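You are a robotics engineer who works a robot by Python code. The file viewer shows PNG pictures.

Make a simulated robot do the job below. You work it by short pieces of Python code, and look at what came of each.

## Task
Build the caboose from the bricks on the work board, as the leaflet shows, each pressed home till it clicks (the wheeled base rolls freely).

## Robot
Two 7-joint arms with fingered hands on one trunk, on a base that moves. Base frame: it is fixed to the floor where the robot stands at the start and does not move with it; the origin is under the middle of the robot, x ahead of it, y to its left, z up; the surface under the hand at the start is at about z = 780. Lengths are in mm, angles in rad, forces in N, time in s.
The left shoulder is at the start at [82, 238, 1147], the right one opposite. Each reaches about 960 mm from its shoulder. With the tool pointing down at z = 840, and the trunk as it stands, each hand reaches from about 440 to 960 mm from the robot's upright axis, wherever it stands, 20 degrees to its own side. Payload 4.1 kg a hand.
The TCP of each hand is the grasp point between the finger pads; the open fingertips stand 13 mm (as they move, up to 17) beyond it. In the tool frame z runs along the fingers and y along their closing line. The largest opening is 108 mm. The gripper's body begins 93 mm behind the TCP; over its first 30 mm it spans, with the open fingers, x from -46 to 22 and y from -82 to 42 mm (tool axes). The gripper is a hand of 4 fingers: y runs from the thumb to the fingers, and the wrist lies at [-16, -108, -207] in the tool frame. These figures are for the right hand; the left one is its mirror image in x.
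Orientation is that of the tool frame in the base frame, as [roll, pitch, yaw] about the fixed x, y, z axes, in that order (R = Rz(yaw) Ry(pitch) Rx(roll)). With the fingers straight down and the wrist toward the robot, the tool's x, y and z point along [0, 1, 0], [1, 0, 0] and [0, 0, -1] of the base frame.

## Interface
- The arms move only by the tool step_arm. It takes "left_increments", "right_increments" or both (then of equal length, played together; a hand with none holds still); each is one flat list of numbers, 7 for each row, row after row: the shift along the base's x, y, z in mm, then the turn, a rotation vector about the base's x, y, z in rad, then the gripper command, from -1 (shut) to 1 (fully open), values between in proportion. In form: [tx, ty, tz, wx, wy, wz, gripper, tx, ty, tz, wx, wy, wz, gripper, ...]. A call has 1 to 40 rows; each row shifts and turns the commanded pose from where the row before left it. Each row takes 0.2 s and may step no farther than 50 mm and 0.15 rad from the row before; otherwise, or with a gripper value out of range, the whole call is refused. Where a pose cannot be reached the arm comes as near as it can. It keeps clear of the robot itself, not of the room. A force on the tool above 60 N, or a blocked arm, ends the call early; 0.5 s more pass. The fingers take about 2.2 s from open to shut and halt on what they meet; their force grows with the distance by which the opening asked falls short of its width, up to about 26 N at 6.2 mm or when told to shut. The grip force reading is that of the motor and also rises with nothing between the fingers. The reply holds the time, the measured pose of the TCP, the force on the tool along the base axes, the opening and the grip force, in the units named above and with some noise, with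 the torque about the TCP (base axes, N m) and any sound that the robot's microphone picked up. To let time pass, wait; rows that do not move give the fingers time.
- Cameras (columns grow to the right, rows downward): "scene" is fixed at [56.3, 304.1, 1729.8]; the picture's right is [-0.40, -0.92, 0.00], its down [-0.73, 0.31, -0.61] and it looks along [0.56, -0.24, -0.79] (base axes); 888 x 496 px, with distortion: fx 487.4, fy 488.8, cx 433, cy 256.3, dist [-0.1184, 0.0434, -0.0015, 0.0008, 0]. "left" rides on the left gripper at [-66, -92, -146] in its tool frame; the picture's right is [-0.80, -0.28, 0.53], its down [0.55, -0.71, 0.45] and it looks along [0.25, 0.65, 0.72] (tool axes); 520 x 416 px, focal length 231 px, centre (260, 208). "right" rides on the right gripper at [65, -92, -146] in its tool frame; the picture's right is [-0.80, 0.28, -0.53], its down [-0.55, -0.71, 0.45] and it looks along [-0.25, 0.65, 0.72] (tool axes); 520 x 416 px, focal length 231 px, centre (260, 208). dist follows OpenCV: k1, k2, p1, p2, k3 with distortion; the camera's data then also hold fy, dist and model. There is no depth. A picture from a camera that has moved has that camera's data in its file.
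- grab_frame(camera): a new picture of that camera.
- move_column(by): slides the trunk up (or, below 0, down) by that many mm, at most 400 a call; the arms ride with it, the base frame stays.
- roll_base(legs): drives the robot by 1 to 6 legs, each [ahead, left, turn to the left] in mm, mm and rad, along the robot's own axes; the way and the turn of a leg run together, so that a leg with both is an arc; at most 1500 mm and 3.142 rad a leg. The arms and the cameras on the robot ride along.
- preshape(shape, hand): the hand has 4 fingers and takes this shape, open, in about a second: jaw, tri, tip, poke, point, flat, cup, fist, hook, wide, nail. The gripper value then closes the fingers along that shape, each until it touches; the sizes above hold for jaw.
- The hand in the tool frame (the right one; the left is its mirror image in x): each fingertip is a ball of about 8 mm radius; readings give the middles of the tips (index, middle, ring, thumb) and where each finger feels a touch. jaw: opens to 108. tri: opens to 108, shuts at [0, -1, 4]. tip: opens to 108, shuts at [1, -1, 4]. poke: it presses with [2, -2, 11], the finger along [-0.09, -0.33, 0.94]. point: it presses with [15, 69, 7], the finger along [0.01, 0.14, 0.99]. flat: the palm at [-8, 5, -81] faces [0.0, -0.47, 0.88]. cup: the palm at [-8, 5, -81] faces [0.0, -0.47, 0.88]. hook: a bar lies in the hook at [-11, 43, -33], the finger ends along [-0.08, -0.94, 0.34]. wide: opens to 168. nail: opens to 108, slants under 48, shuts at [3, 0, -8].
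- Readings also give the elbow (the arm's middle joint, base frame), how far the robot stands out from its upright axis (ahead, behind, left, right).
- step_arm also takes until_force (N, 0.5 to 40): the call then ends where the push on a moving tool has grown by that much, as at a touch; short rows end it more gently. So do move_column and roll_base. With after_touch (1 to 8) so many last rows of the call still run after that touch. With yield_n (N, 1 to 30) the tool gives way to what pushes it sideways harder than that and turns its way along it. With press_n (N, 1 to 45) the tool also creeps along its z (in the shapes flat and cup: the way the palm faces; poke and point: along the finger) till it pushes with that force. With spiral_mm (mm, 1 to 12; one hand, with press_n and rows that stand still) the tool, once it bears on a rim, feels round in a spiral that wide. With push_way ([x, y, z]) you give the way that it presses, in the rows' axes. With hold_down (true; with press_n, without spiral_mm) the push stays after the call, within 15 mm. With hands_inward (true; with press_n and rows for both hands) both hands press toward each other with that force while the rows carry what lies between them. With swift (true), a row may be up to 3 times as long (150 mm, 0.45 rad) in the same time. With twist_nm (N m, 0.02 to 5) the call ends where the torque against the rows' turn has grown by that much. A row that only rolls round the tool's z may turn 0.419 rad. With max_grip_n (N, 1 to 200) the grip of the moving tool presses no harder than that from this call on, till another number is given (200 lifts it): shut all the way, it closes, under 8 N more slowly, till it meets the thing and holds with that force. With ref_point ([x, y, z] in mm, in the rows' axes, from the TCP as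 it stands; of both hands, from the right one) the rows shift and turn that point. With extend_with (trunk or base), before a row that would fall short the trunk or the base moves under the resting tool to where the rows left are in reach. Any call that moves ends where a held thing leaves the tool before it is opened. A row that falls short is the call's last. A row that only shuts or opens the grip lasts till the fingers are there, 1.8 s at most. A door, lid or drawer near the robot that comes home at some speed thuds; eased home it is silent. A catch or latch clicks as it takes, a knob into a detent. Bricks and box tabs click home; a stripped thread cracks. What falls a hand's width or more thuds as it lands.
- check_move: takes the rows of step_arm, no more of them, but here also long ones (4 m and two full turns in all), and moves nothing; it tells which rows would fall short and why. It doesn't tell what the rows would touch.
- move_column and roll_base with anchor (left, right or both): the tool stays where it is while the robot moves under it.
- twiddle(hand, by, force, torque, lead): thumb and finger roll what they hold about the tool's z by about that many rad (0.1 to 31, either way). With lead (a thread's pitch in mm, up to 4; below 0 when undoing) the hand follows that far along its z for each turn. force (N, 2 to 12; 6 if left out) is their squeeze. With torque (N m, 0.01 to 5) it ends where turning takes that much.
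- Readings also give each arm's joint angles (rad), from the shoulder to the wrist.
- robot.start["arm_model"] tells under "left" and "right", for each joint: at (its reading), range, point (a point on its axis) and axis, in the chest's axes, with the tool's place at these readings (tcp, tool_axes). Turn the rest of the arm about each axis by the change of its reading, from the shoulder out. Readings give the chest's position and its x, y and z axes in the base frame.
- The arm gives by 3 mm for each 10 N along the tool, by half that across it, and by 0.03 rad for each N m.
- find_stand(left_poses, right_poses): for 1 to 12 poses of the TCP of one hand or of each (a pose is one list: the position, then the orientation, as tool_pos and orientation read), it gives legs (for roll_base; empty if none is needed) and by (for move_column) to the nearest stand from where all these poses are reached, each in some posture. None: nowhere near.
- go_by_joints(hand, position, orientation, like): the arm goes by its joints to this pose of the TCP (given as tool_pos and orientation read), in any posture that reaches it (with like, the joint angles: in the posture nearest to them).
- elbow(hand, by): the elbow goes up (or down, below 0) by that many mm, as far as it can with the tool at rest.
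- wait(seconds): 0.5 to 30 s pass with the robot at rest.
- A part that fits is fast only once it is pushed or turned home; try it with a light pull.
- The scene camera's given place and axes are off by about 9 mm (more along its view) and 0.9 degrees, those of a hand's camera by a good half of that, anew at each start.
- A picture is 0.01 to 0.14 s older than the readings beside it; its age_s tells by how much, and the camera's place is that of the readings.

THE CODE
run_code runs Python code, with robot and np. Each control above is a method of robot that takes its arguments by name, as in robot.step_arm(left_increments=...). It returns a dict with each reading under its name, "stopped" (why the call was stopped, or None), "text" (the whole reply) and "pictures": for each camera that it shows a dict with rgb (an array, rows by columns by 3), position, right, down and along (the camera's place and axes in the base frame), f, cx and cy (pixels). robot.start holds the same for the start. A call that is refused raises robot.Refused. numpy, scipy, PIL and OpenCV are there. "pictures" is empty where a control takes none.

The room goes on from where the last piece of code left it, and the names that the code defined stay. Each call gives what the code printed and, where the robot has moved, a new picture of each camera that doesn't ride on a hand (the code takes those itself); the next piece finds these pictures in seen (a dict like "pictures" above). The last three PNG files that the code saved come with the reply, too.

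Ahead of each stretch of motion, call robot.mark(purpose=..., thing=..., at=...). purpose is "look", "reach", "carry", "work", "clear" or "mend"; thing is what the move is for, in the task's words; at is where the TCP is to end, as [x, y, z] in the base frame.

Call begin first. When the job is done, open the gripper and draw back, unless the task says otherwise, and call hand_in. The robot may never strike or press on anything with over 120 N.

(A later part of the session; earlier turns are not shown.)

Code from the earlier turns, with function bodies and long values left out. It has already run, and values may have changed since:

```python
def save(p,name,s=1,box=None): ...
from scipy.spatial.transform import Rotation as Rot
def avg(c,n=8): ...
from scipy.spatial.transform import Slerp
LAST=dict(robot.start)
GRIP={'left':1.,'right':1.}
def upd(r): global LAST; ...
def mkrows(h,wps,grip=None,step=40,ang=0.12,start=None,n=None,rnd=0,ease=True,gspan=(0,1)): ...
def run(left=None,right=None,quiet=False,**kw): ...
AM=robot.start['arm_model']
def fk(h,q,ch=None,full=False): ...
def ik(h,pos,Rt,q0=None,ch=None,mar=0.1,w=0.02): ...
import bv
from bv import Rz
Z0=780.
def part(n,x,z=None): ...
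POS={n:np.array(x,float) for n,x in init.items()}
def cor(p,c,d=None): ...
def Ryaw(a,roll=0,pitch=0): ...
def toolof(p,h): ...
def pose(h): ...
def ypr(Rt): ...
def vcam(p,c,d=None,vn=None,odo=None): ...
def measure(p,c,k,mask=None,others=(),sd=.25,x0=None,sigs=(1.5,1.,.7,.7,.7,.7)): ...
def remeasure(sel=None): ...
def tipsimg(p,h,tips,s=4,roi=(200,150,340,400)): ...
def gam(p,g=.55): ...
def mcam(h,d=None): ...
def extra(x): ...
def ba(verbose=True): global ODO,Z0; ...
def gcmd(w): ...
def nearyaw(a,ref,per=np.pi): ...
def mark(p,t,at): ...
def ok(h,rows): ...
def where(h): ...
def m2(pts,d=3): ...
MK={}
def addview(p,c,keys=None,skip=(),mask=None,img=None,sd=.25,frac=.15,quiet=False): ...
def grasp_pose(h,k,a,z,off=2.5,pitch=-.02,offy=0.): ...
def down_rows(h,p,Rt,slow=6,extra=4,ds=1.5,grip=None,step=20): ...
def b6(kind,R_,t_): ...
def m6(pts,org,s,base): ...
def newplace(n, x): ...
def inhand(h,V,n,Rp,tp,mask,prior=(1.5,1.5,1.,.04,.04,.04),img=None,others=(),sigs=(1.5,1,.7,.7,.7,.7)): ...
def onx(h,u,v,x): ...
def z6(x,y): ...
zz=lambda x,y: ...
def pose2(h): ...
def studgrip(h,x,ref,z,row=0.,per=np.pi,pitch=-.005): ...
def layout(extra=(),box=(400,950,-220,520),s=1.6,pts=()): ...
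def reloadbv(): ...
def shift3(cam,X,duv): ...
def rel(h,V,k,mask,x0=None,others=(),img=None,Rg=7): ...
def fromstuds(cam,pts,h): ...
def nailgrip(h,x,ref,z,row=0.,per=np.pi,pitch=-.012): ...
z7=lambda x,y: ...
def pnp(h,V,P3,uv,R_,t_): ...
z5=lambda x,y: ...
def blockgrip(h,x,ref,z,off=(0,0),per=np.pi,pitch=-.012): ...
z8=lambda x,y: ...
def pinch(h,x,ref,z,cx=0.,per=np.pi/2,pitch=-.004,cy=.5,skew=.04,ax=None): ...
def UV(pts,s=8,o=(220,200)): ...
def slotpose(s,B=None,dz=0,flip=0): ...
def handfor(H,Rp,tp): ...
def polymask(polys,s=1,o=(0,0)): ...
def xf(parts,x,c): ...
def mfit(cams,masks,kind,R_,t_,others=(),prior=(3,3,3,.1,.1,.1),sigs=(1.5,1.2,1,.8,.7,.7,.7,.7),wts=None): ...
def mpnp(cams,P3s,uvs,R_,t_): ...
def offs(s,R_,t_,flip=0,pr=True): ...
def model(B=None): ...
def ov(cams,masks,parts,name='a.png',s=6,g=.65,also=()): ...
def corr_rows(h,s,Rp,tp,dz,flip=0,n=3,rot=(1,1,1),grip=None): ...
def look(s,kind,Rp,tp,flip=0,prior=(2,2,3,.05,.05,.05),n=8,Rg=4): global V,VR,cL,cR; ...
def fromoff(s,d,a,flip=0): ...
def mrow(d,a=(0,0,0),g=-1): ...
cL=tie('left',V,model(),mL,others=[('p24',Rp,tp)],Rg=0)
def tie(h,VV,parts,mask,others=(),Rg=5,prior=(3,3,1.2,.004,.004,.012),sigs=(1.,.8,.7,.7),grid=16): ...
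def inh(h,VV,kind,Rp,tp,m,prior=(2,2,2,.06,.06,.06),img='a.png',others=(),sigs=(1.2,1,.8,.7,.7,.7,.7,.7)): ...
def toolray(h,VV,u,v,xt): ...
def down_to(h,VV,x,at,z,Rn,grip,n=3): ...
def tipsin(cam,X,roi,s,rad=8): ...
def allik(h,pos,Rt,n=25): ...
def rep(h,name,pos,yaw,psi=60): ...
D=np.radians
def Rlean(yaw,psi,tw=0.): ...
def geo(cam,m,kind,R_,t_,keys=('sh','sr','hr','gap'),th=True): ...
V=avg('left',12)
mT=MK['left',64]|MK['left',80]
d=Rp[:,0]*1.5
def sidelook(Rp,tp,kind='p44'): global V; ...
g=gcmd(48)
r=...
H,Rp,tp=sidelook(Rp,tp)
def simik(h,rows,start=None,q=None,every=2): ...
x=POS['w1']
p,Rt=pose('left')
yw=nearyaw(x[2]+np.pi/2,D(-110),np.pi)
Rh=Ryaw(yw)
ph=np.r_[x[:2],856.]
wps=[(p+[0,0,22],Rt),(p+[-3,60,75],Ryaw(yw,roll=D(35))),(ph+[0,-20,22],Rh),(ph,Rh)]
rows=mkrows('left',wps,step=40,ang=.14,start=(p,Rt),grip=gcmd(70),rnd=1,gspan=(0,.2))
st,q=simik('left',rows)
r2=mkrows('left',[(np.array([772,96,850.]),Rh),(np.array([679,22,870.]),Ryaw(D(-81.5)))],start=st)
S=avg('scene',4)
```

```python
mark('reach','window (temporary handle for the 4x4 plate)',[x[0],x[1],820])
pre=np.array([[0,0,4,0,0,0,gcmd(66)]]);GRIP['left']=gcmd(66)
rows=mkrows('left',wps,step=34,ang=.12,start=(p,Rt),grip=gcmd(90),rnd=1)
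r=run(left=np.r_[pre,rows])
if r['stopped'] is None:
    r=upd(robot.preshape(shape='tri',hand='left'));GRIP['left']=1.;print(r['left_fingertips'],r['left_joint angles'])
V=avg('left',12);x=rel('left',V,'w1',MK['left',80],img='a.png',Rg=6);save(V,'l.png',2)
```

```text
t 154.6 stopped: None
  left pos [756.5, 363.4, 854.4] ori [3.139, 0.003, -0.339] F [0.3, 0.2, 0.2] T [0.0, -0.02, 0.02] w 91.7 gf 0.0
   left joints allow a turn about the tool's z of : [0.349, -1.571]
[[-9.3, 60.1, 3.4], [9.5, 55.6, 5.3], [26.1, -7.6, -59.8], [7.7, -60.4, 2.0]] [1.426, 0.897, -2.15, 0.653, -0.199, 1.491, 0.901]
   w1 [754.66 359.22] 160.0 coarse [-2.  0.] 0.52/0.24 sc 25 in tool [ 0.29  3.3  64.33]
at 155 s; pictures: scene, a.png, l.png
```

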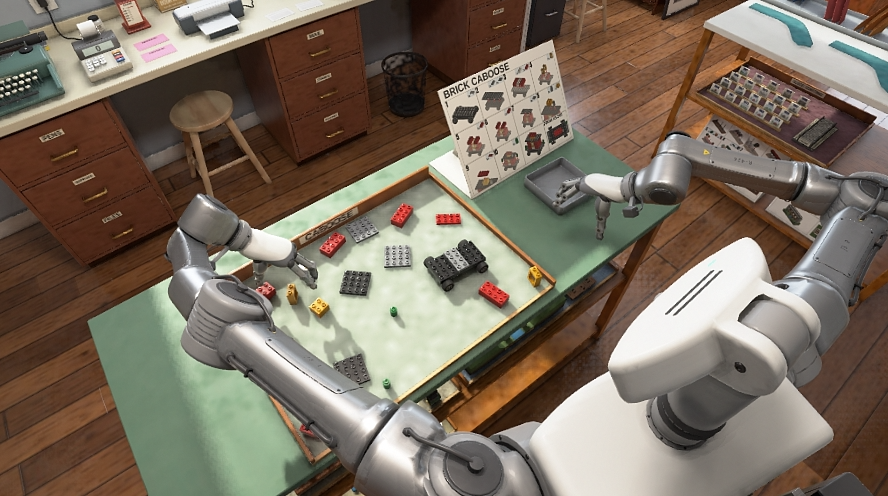

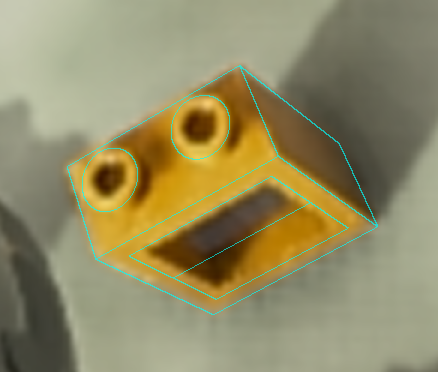

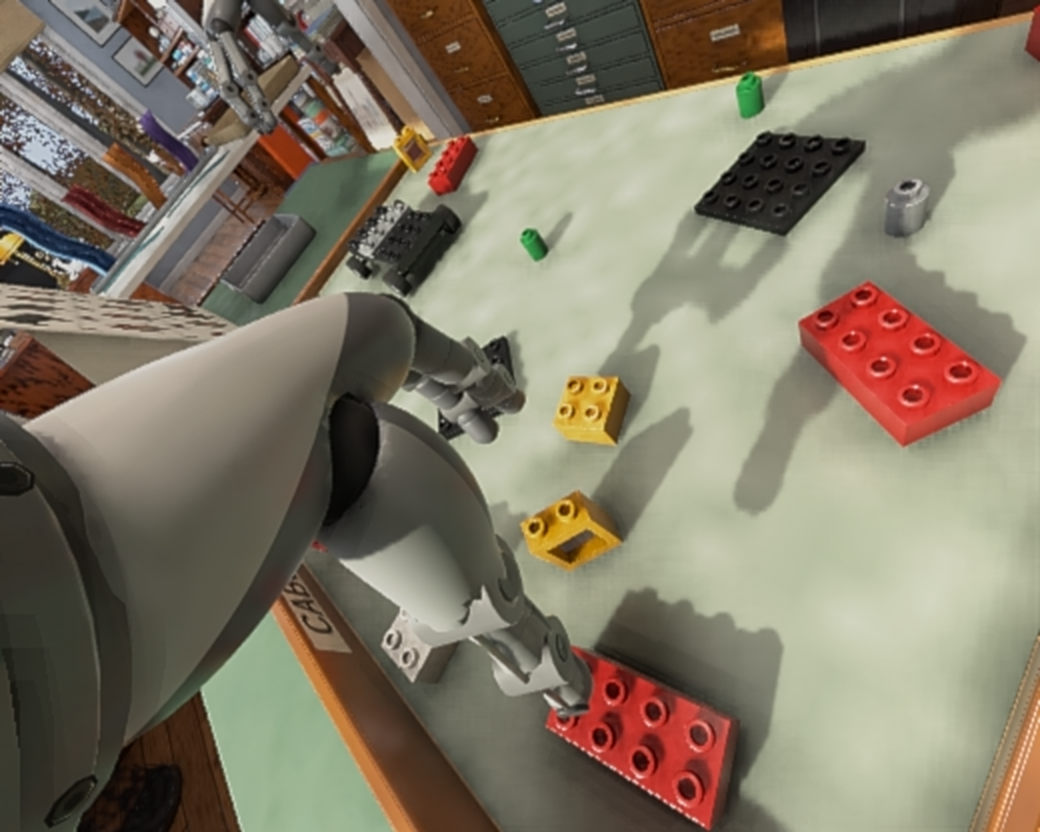

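```python
POS['w1']=x
Rn=Ryaw(nearyaw(x[2]+np.pi/2,D(-110),np.pi));print(ypr(Rn))
rows=down_to('left',V,x,(.3,-.3),827.3,Rn,None,n=7)
rows[:,6]=[gcmd(w) for w in (92,80,68,56,44,34,26)]
r=run(left=np.r_[rows,[[0,0,0,0,0,0,gcmd(26)]]],max_grip_n=12);print(r['left_fingertips'])
V=avg('left',8);mW=MK['left',0]|MK['left','n21'];x=rel('left',V,'w1',mW,img='a.png',Rg=4);save(V,'l.png',6,(220,190,330,330))
```

```text
[-110.02    0.      0.  ]
t 157.6 stopped: None
  left pos [755.5, 358.7, 830.2] ori [-3.136, 0.004, -0.348] F [0.4, -1.1, 0.1] T [0.02, 0.07, 0.01] w 28.7 gf 9.4
   left joints allow a turn about the tool's z of : [0.349, -4.887]
[[-8.3, 20.6, 4.0], [9.6, 20.6, 4.0], [27.2, -7.8, -60.0], [1.3, -20.8, 2.9]]
   w1 [755.05 358.26] 160.5 coarse [-2.  0.] 0.26/0.19 sc 16 in tool [ 0.24  0.03 41.59]
at 158 s; pictures: scene, a.png, l.png
```

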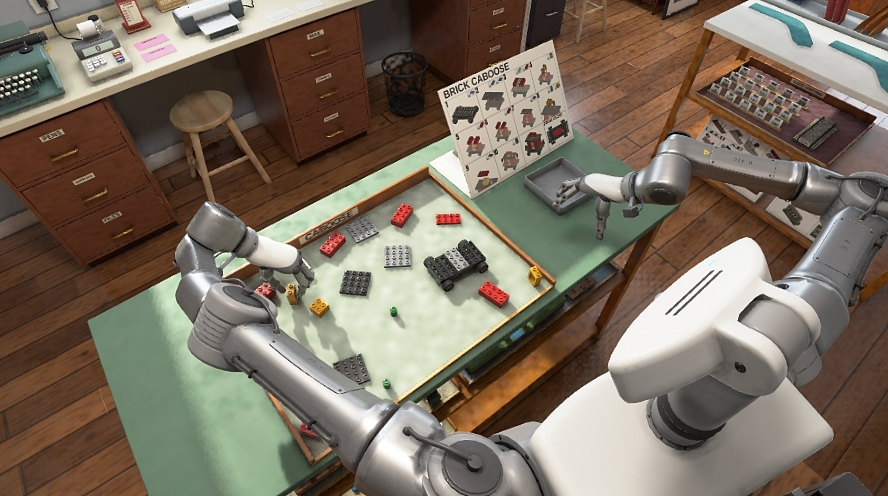

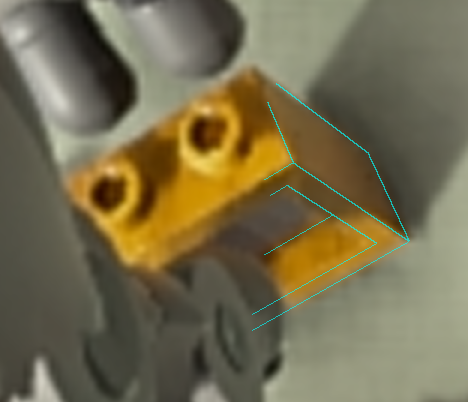

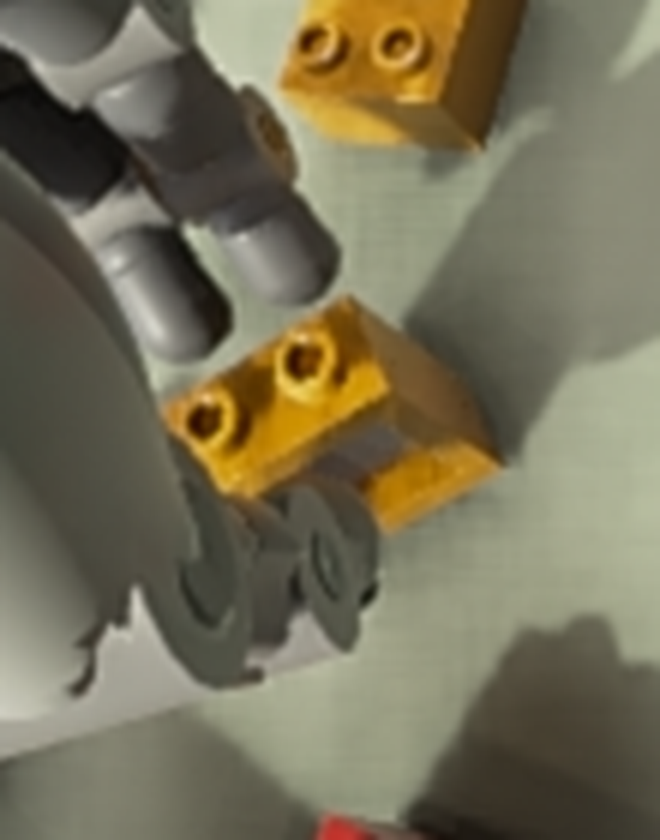

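```python
r=run(left=[[0,0,-5,0,0,0,gcmd(26)],[0,0,0,0,0,0,gcmd(26)],[0,0,0,0,0,0,-1]],max_grip_n=15);print(r['left_fingertips'],r.get('left_touch'))
V=avg('left',8);mW=MK['left',0];H,Rp,tp=inh('left',V,'win',Rz(x[2]),np.r_[x[:2],Z0],mW);save(V,'l.png',6,(220,190,330,330))
```

```text
t 159.4 stopped: None
  left pos [754.2, 358.3, 825.1] ori [-3.136, 0.006, -0.348] F [0.1, -0.4, -0.8] T [0.0, 0.01, 0.04] w 2.6 gf 15.2
   left_mean force : [0.05, 0.17, -0.13]
   left_touch : [[-10.2, 3.8, 2.3], [10.2, 5.5, 1.7], None, [-0.3, -8.9, 0.5]]
   right_mean force : [-0.15, -0.14, 0.13]
   left joints allow a turn about the tool's z of : [0.349, -4.887]
[[-9.0, 9.5, 5.5], [9.2, 9.2, 5.7], [27.2, -7.8, -60.0], [-0.3, -12.7, 3.6]] [[-10.2, 3.8, 2.3], [10.2, 5.5, 1.7], None, [-0.3, -8.9, 0.5]]
  mfit d [ 2.43 -3.14  2.59  1.34 -1.05  1.77] sd [0.37 0.86 1.35 2.81 1.68 1.87] sc [16] last 1.58
  world [757.48 355.12 791.57] [ -1.6    0.57 162.25] in tool [ 5.82  2.42 32.5 ] tilt about tool x,y [1.26 0.78]
at 159 s; pictures: scene, a.png, l.png
```

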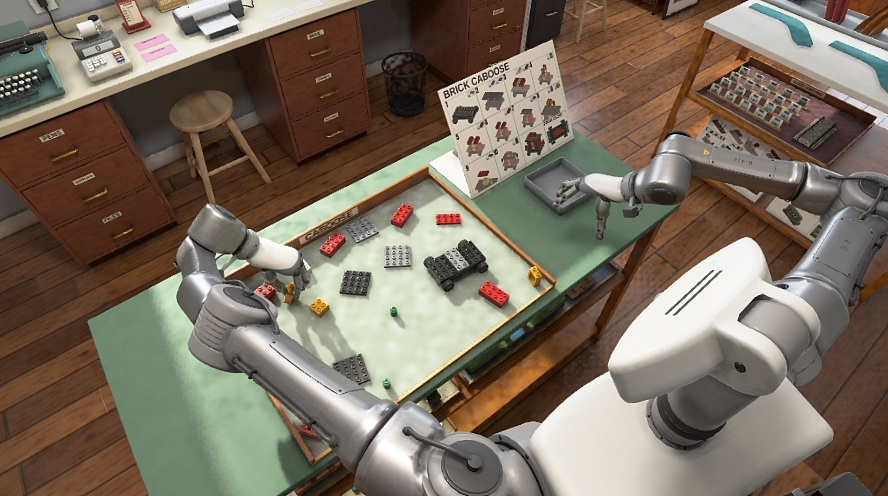

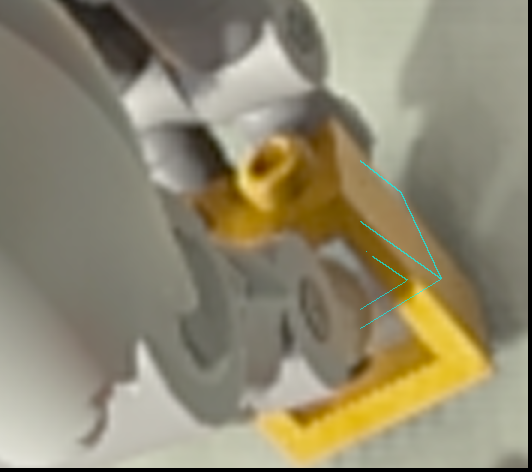

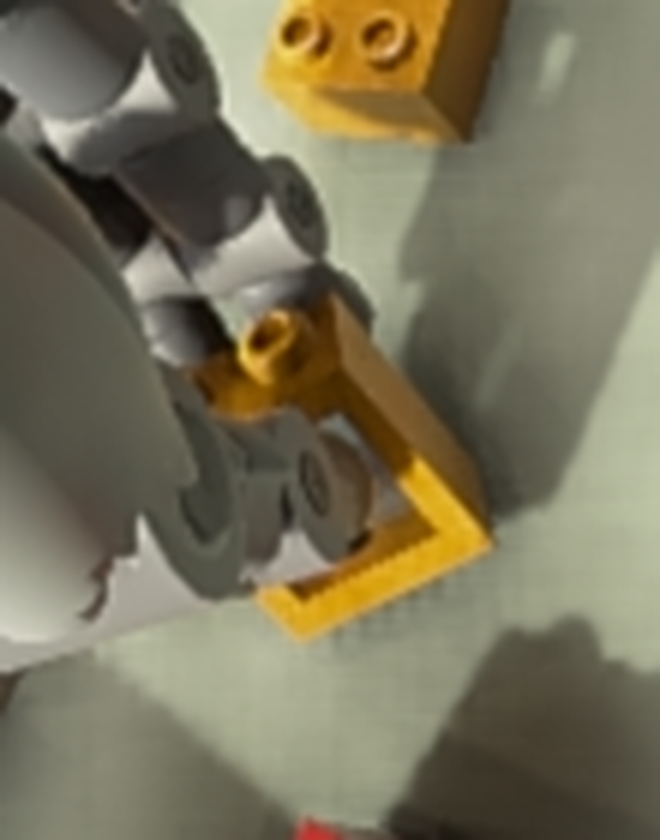

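```python
V=avg('left',16);p,Rt=toolof(V,'left')
save(gam(V,.7),'b.png',12,(240,225,310,305))
uv=UV([(497,543),(303,640),(332,292),(270,345),(345,380)],6,(220,190))
P3=[(15.8,-7.8,0),(-15.8,-7.8,0),(15.8,7.8,38.4),(8,0,42.6),(15.8,-7.8,38.4)]
Rw,tw=pnp('left',V,P3,uv,Rz(x[2])@Rot.from_euler('x',-.6).as_matrix(),np.r_[x[:2],Z0+5]+[5,15,0])
print(Rot.from_matrix(Rw).as_euler('xyz',degrees=True),tw,(tw-p)@Rt)
mW=polymask([[(0,0),(200,0),(330,200),(345,280),(300,300),(200,360),(215,415),(300,410),(375,470),(370,570),(260,600),(0,680)]],6,(220,190))
H,Rw,tw=inh('left',V,'win',Rw,tw,mW,prior=(3,3,3,.15,.1,.1))
S=avg('scene',8);save(gam(S,.8),'s.png',14,(265,260,325,320))
```

```text
pnp res 0.40361240654445396
[-19.26   0.43 157.74] [759.32 371.7  792.69] [  1.91 -13.8   31.5 ]
  mfit d [ 0.22 -0.85 -0.22  1.23 -0.92 -0.32] sd [0.18 0.27 0.45 0.55 0.38 0.47] sc [19] last 0.23
  world [759.54 370.84 792.48] [-20.75   0.81 157.41] in tool [  2.41 -13.07  31.71] tilt about tool x,y [19.9   1.99]
at 159 s; pictures: b.png, a.png, s.png
```

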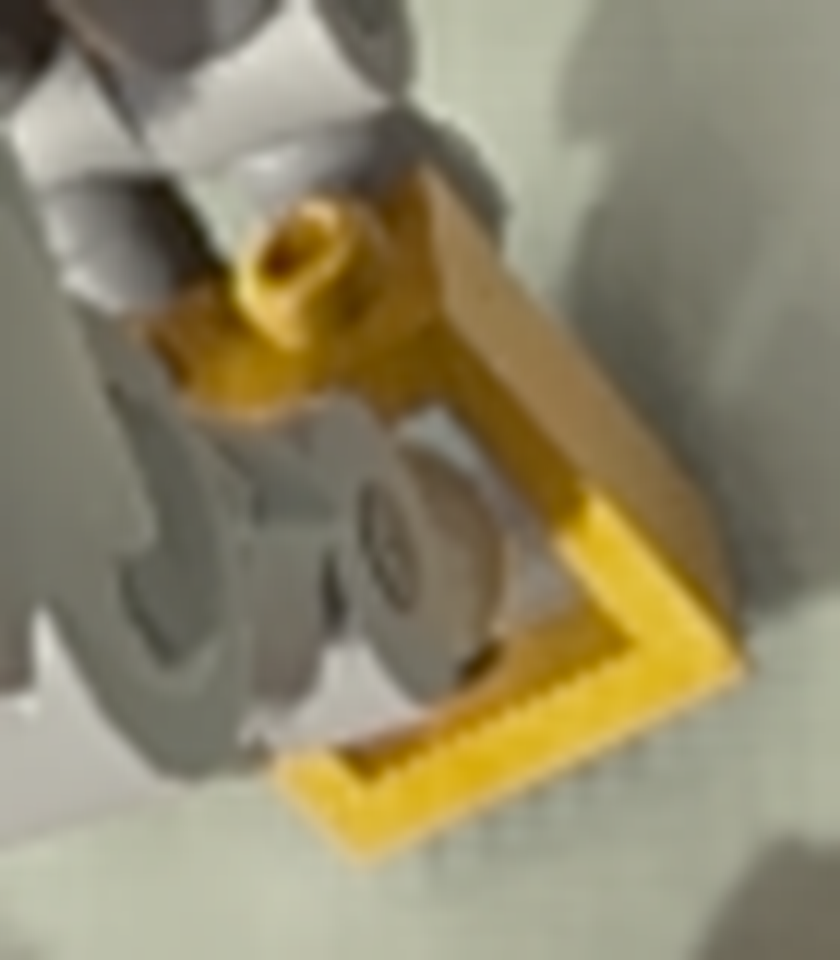

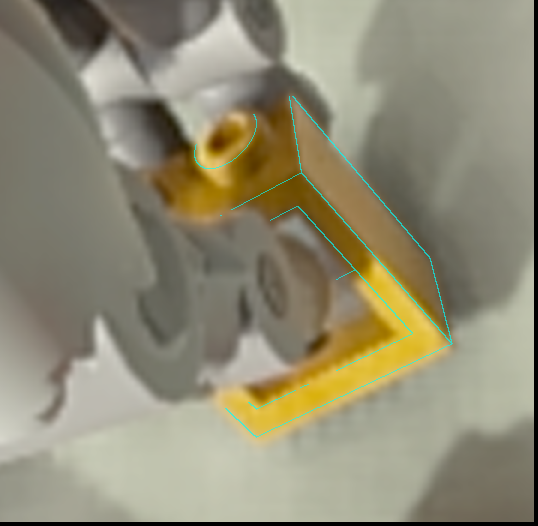

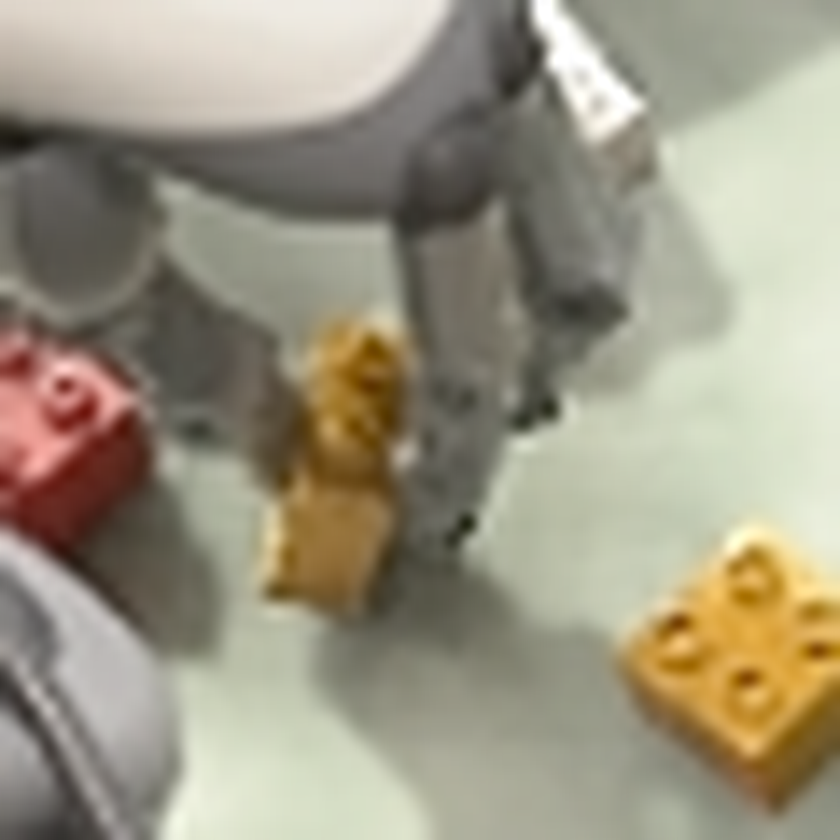

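```python
HW=H
def ontop(xp,dx,dy,z,yaw):
    return Rz(yaw),np.r_[xp[:2],Z0+z]+Rz(xp[2])@np.array([dx,dy,0.])
xp=POS['g2'];P=bv.G['pitch']
Rs,ts=ontop(xp,P/2,0,6.4+16,xp[2]-np.pi/2)
ph,Rh=handfor(HW,Rs,ts);print(ph,ypr(Rh))
p,Rt=pose('left')
mid=Slerp([0,1],Rot.from_matrix([Rt,Rh]))(.3).as_matrix()
rows=mkrows('left',[(p+[0,-6,30],Rt),(p+[3,-60,42],mid),(ph+[0,35,12],Rh),(ph,Rh)],step=36,start=(p,Rt),rnd=1)
print(len(rows),ok('left',rows));simik('left',rows,every=0)
mark('carry','window (temporary handle for the 4x4 plate)',ph-[0,0,16])
r=run(left=rows,max_grip_n=18);print(r['left_fingertips'],r.get('left_touch'))
V=avg('left',12);p,Rt=toolof(V,'left');save(gam(V,.8),'l.png',6,(220,190,370,350))
H,Rw,tw=inh('left',V,'win',Rt@HW[0],p+Rt@HW[1],mW,prior=(3,3,3,.1,.1,.1),others=[part('g2',xp)])
```

```text
[768.16  87.75 845.71] [-108.32   -1.99  -20.34]
10 True
  end q [ 1.38  0.54 -2.    0.61  0.05  1.41  1.11] margin 0.57 max step 0.06
t 162.6 stopped: None
  left pos [773.5, 88.4, 845.6] ori [2.785, 0.032, -0.326] F [-0.9, -0.5, -0.2] T [-0.03, -0.01, -0.02] w 6.3 gf 17.7
   left_touch : [[-10.1, 5.6, 1.4], [11.5, 4.4, 2.0], None, [-0.9, -6.9, 0.1]]
   left joints allow a turn about the tool's z of : [0.0, -4.014]
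[[-9.8, 7.6, 3.9], [11.0, 8.3, 4.1], [27.0, -4.3, -70.9], [-0.9, -11.0, 2.0]] [[-10.1, 5.6, 1.4], [11.5, 4.4, 2.0], None, [-0.9, -6.9, 0.1]]
  mfit d [-0.48 -0.11  1.35 -2.33  0.97  3.36] sd [0.2  0.74 0.82 0.78 0.41 0.68] sc [28] last 0.14
  world [774.63  89.06 812.72] [  2.67   0.03 162.49] in tool [  1.95 -12.36  30.54] tilt about tool x,y [17.53  1.9 ]
at 163 s; pictures: scene, l.png, a.png
```

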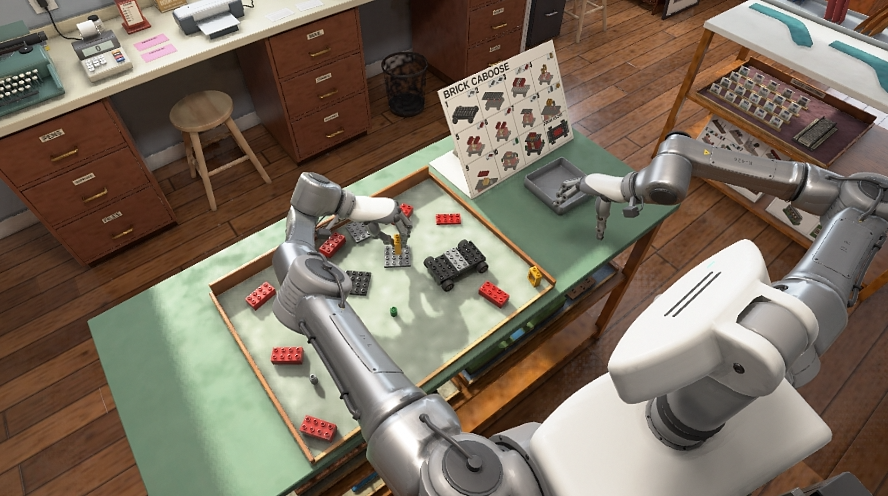

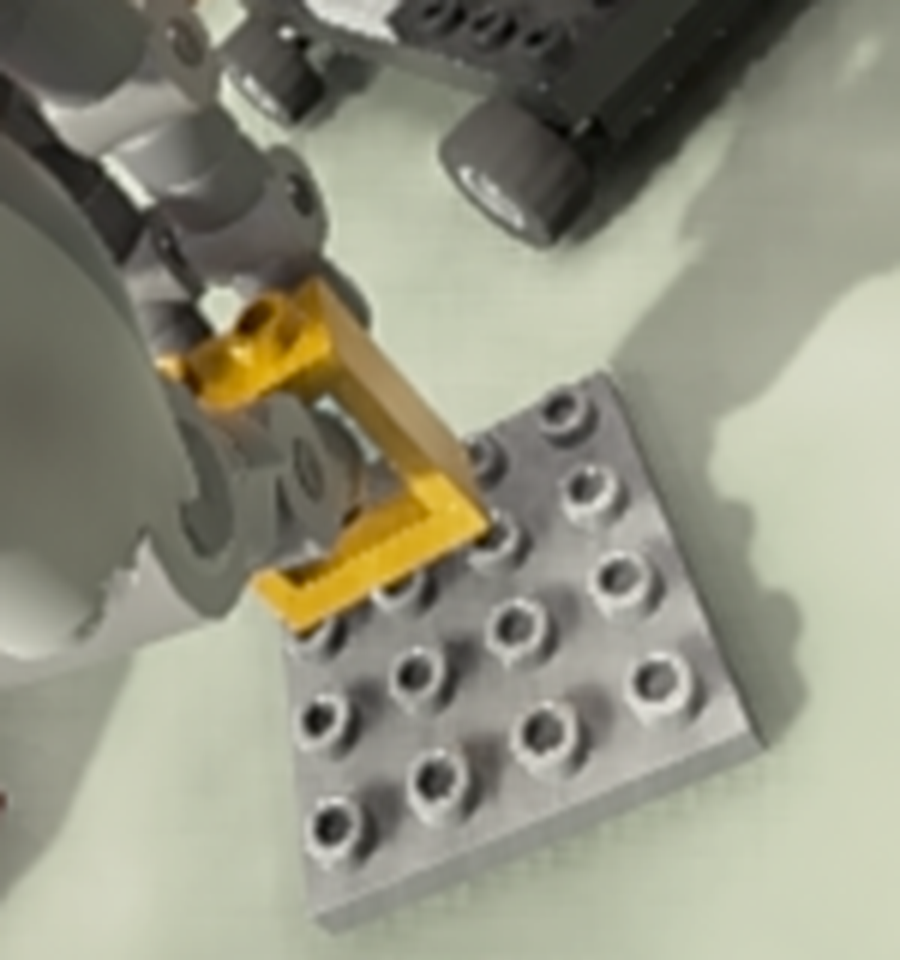

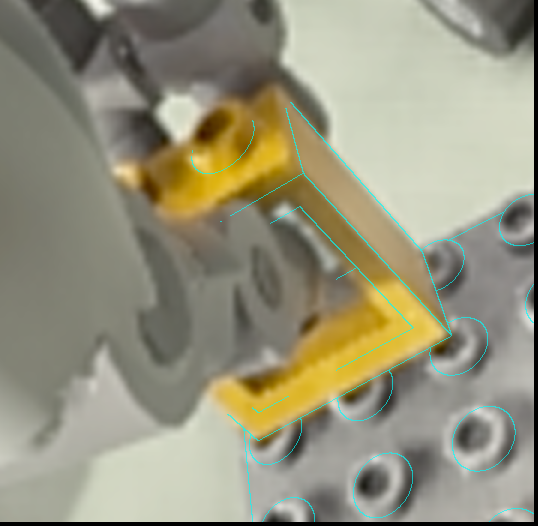

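```python
src=open('bv.py').read()
if "wo" not in src.split('\n')[2] and "G['wo']" not in src:
    src=src.replace("        o+=[('box',(-a,-b,0),(a,b,h),0,'win')]\n","""        wo,z0,z1=G['wo'],G['wz0'],G['wz1']
        o+=[('box',(-a,-b,0),(a,b,z0),0),('box',(-a,-b,z1),(a,b,h),0),('box',(-a,-b,z0),(-wo,b,z1),0),('box',(wo,-b,z0),(a,b,z1),0),('box',(-wo,-.6,z0),(wo,.6,z1),23),('box',(-wo,-b+.05,z0),(wo,b-.05,z0+.02),26),('box',(-wo,-b+.05,z0),(-wo+.02,b-.05,z1),26),('box',(wo-.02,-b+.05,z0),(wo,b-.05,z1),26)]
""")
    open('bv.py','w').write(src);bv.G.update(wo=11.3,wz0=7.,wz1=32.);reloadbv()
V=avg('left',24);p,Rt=toolof(V,'left');c=cor(V,'left')
uv=UV([(487,523),(298,632),(318,282),(258,320),(332,345)],6,(220,190))
Rw,tw=pnp('left',V,P3,uv,Rw,tw);print(Rot.from_matrix(Rw).as_euler('xyz',degrees=True),tw)
mW=polymask([[(0,0),(200,0),(330,200),(330,270),(290,280),(165,345),(205,415),(290,395),(360,460),(355,545),(255,570),(220,620),(0,690)]],6,(220,190))
Rp,tp=mfit([c],[mW],'p44',Rz(xp[2]),np.r_[xp[:2],Z0],others=[('win',Rw,tw)],prior=(4,4,2,.01,.01,.03),sigs=(2.5,2,1.5,1.2,1,.8,.7,.7,.7));print(tp,Rot.from_matrix(Rp).as_euler('xyz',degrees=True))
Rw,tw=mfit([c],[mW],'win',Rw,tw,others=[('p44',Rp,tp)]);print(Rot.from_matrix(Rw).as_euler('xyz',degrees=True),tw)
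def geo2(cam,m,kind,R_,t_,keys,others=()):
    G0=dict(bv.G)
    def b(x):
        for k,v in zip(keys,x[6:]): bv.G[k]=G0[k]+v
        return b6(kind,R_,t_)(x[:6])
    f=bv.fit(cam,b,np.zeros(6+len(keys)),[.25]*3+[.01]*3+[.3]*len(keys),mask=m,sigs=(1,.8,.7,.7,.7,.7,.7,.7),others=others,prior=(np.zeros(6+len(keys)),[2,2,2,.05,.05,.05]+[2]*len(keys)))
    out=b(f['x'])[0];print({k:round(bv.G[k],2) for k in keys},f['x'][:6],f['sd']);return out[1:]
Rw,tw=geo2(c,mW,'win',Rw,tw,('wo','wz0','wz1'),[('p44',Rp,tp)])
def relto(Rw,tw,Rp,tp,d0,yaw0):
    d=(tw-tp)@Rp-d0;a=Rot.from_matrix(Rp.T@Rw@Rz(-yaw0)).as_rotvec();print('  rel',d,'rot deg',np.degrees(a));return d,a
relto(Rw,tw,Rp,tp,[P/2,0,6.4],-np.pi/2)
ov([c],[mW],[('win',Rw,tw),('p44',Rp,tp)],s=7)
```

```text
pnp res 0.39991164480761654
[ -4.34  -0.64 163.93] [775.55  84.54 807.88]
  mfit d [ 0.84 -2.04 -0.46 -0.32  0.02  0.27] sd [0.05 0.14 0.15 0.15 0.14 0.1 ] sc [24] last 0.08
[773.34  93.96 788.52] [   0.09   -0.3  -110.23]
  mfit d [-0.88  4.78  4.43 -1.18  1.2  -2.28] sd [0.14 0.45 0.47 0.45 0.32 0.46] sc [23] last 0.21
[ -2.85  -1.44 161.62] [774.67  89.32 812.31]
{'wo': np.float64(11.12), 'wz0': np.float64(6.93), 'wz1': np.float64(32.62)} [-0.04  0.76  0.81 -0.01  0.   -0.  ] [0.13 0.31 0.33 0.01 0.   0.01 0.21 0.23 1.38]
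  rel [-4.64  2.6  18.19] rot deg [-1.47  2.75  1.79]
at 163 s; pictures: a.png
```

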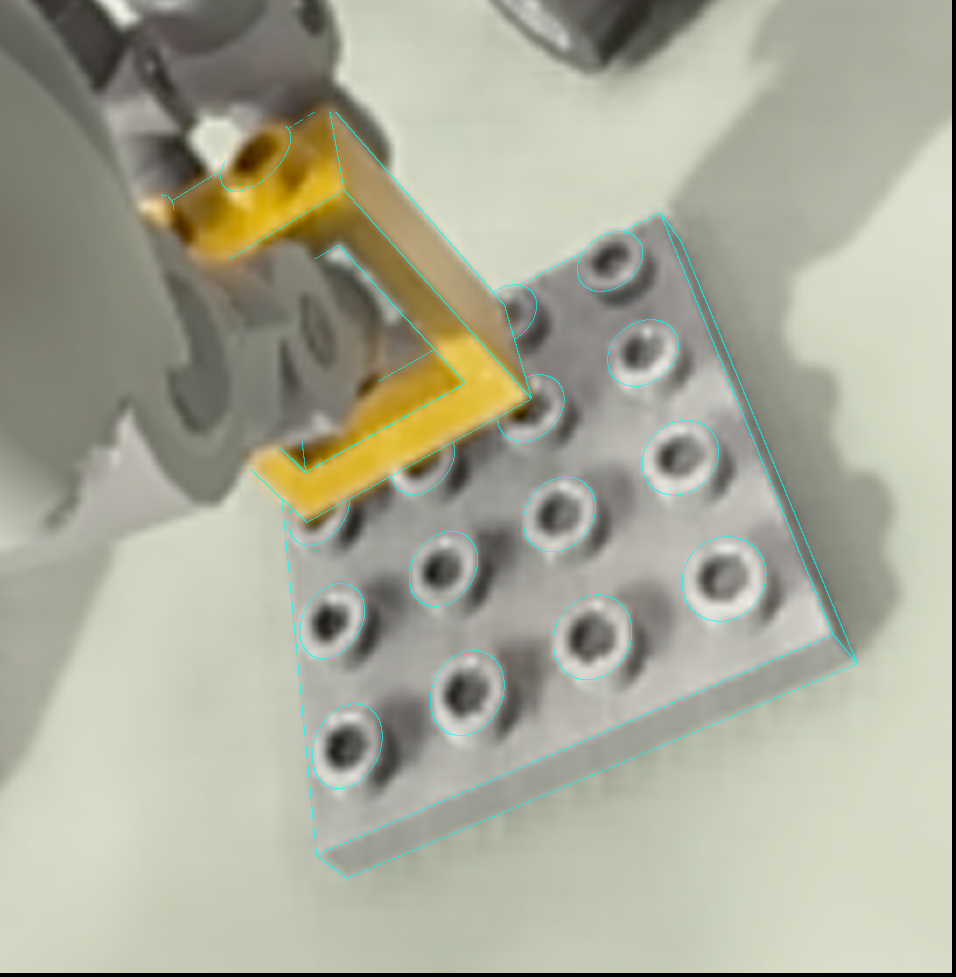

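```python
VR=avg('right',24)
c0=cor(VR,'right')
cR=tie('right',VR,[('p44',Rp,tp)],None,others=model()+[('win',Rw,tw)],Rg=4,prior=(6,6,1.5,.002,.002,.004))
save(bv.overlay(gam(cR,.8),[('p44',Rp,tp),('win',Rw,tw)],roi=(60,30,140,110),s=12),'b.png')
```

```text
tie right [ 0.46  6.8   0.46  0.11 -0.   -0.01] sc 29 coarse [-3. -3.] 0.60/0.40
at 163 s; pictures: b.png
```

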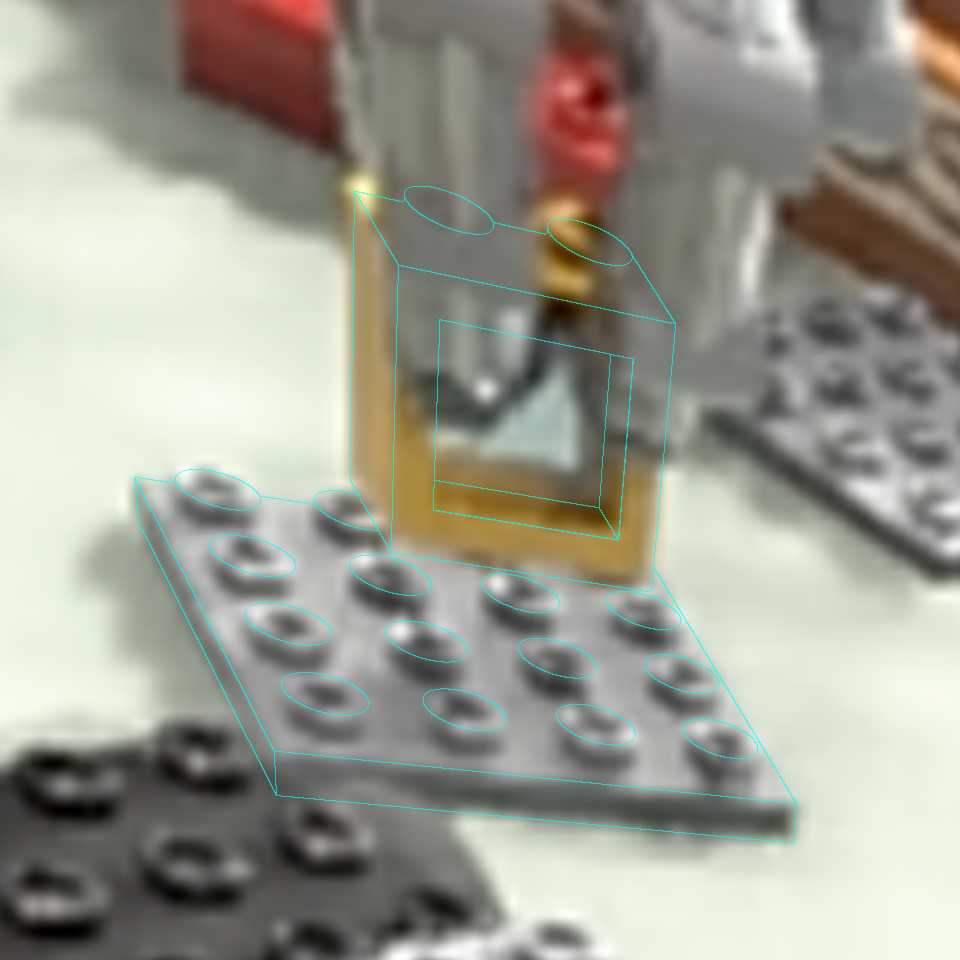

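```python
def maskabove(cam,X,dv=0):
    """everything above the picture line through the projected points X"""
    u=bv.proj(cam,X);k=(u[1,1]-u[0,1])/(u[1,0]-u[0,0]);U,Vv=np.meshgrid(np.arange(520),np.arange(416))
    return (Vv<u[0,1]+k*(U-u[0,0])+dv).astype(np.uint8)
def winmaskR(cam,Rw,tw): return maskabove(cam,np.array([[-14,8,21],[14,8,21]])@Rw.T+tw)
Rw,tw=mfit([c,cR],[mW,winmaskR(cR,Rw,tw)],'win',Rw,tw,others=[('p44',Rp,tp)],sigs=(1,.8,.7,.7,.7,.7))
d,a=relto(Rw,tw,Rp,tp,[P/2,0,6.4],-np.pi/2)
def move_piece(h,Rw,tw,Rs,ts,n=3,rot=1.,grip=None,lat=True):
    p,Rt=pose(h);a=Rot.from_matrix(Rs@Rw.T).as_rotvec()*rot;Q=Rot.from_rotvec(a).as_matrix()
    rows=mkrows(h,[(ts+Q@(p-tw),Q@Rt)],n=n,start=(p,Rt),grip=grip)
    if lat and n>2:
        w=np.zeros(n);w[:n-1]=np.linspace(1.2,.8,n-1);w/=w.sum();tot=rows.sum(0)
        for j in(0,1,3,4,5): rows[:,j]=tot[j]*w
    return rows
def seat(Rp,tp,d0,yaw0,dz=0):
    Ru=Rz(np.arctan2(Rp[1,0],Rp[0,0]));return Ru@Rz(yaw0),tp+Rp@np.array(d0,float)+[0,0,dz]
Rs,ts=seat(Rp,tp,[P/2,0,6.4],-np.pi/2,7.)
rows=move_piece('left',Rw,tw,Rs,ts);print(rows.sum(0))
r=run(left=rows);print(r['left_fingertips'],r.get('left_touch'))
def lookWP(Rw,tw,Rp,tp,d0=[P/2,0,6.4],yaw0=-np.pi/2,oth=None,right=True):
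    global V,VR,cL,cR
    oth=model() if oth is None else oth
    V=avg('left',16);cL=tie('left',V,[('p44',Rp,tp)],mW,others=[('win',Rw,tw)],Rg=4,prior=(4,4,2,.004,.004,.03),sigs=(1.2,1,.8,.7,.7),grid=12);cams=[cL];ms=[mW]
    if right:
        VR=avg('right',16);cR=tie('right',VR,[('p44',Rp,tp)],None,others=oth+[('win',Rw,tw)],Rg=4,prior=(6,6,1.5,.002,.002,.02),grid=12);cams.append(cR);ms.append(winmaskR(cR,Rw,tw))
    Rw,tw=mfit(cams,ms,'win',Rw,tw,others=[('p44',Rp,tp)])
    relto(Rw,tw,Rp,tp,d0,yaw0);ov(cams,ms,[('win',Rw,tw),('p44',Rp,tp)],s=7);return Rw,tw
Rw,tw=lookWP(Rs,ts,Rp,tp)
```

```text
mfit d [-0.    0.54  0.69 -0.54 -0.04  0.15] sd [0.13 0.18 0.18 0.33 0.29 0.43] sc [23, 22] last 0.16
  rel [-5.14  2.41 18.88] rot deg [-1.26  2.25  1.94]
[ -4.33  -2.81 -11.8   -0.04  -0.01  -0.03  -3.  ]
t 163.8 stopped: None
  left pos [764.2, 85.3, 834.8] ori [2.752, 0.012, -0.358] F [-0.1, -0.1, -0.1] T [-0.01, -0.01, 0.0] w 6.2 gf 17.8
   left_touch : [[-10.8, 5.7, 1.3], [11.4, 4.3, 2.4], None, [-1.1, -7.0, -0.2]]
   left joints allow a turn about the tool's z of : [0.0, -4.189]
[[-9.8, 7.6, 3.9], [11.0, 8.3, 4.1], [27.0, -4.3, -70.9], [-0.9, -11.0, 2.0]] [[-10.8, 5.7, 1.3], [11.4, 4.3, 2.4], None, [-1.1, -7.0, -0.2]]
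  tie left [ 0.77 -0.29  0.9   0.05  0.05  0.05] sc 24 coarse [-2.  0.] 0.58/0.17
  tie right [ 0.82  7.23 -0.13  0.04  0.01  0.14] sc 32 coarse [-3. -3.] 0.41/0.32
  mfit d [-3.39 -0.98  0.55 -0.61  0.38 -0.29] sd [0.15 0.24 0.24 0.4  0.33 0.54] sc [24, 23] last 0.8
  rel [ 2.13 -2.83  7.54] rot deg [-0.24 -0.4  -0.29]
at 164 s; pictures: scene, a.png
```

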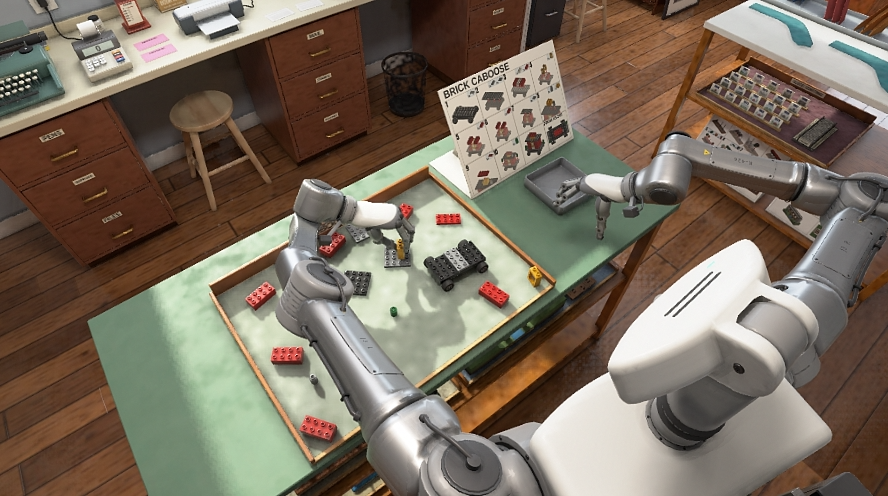

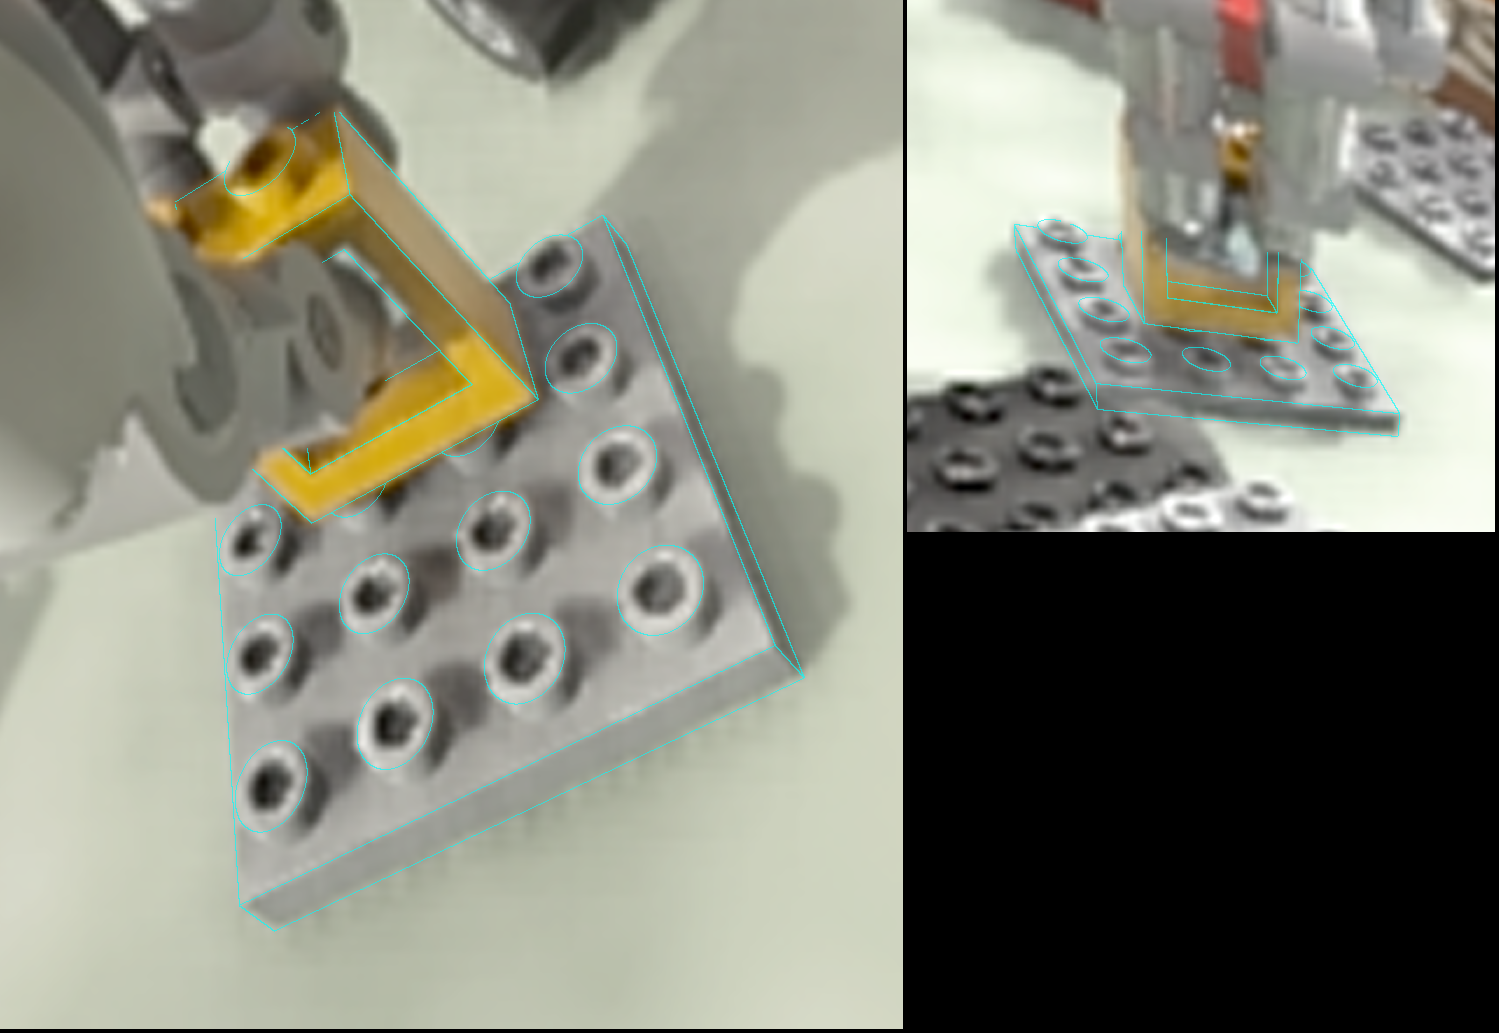

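```python
Rs,ts=seat(Rp,tp,[P/2,0,6.4],-np.pi/2,5.3)
rows=move_piece('left',Rw,tw,Rs,ts,n=2,rot=.5);rows[:,:2]+=np.array([.15,.15]);print(rows.sum(0))
r=run(left=np.r_[rows,[[0,0,0,0,0,0,-1]]]);print(r['left_fingertips'],r.get('left_touch'))
Rw,tw=lookWP(Rs,ts,Rp,tp)
```

```text
[ 3.59  1.1  -2.26  0.01 -0.    0.   -2.  ]
t 164.9 stopped: None
  left pos [768.8, 84.6, 833.3] ori [2.753, 0.013, -0.36] F [0.4, 0.6, 0.5] T [-0.01, -0.01, 0.0] w 6.3 gf 17.6
   left_touch : [[-10.9, 5.4, 0.3], [10.8, 3.3, 2.1], None, [-1.7, -6.1, 0.1]]
   left joints allow a turn about the tool's z of : [0.0, -4.014]
[[-9.8, 7.6, 3.9], [11.0, 8.3, 4.1], [27.0, -4.3, -70.9], [-0.9, -11.0, 2.0]] [[-10.9, 5.4, 0.3], [10.8, 3.3, 2.1], None, [-1.7, -6.1, 0.1]]
  tie left [-1.04  0.68  1.24  0.05 -0.02  0.01] sc 23 coarse [ 0. -1.] 0.57/0.20
  tie right [-0.25  5.71  0.97  0.03  0.03 -0.08] sc 29 coarse [-2. -2.] 0.41/0.25
  mfit d [ 0.23 -1.06  0.47 -0.75  0.12  0.24] sd [0.13 0.23 0.21 0.39 0.28 0.48] sc [23, 20] last 0.17
  rel [0.95 0.6  5.76] rot deg [ 0.05 -0.44  0.23]
at 165 s; pictures: scene, a.png
```

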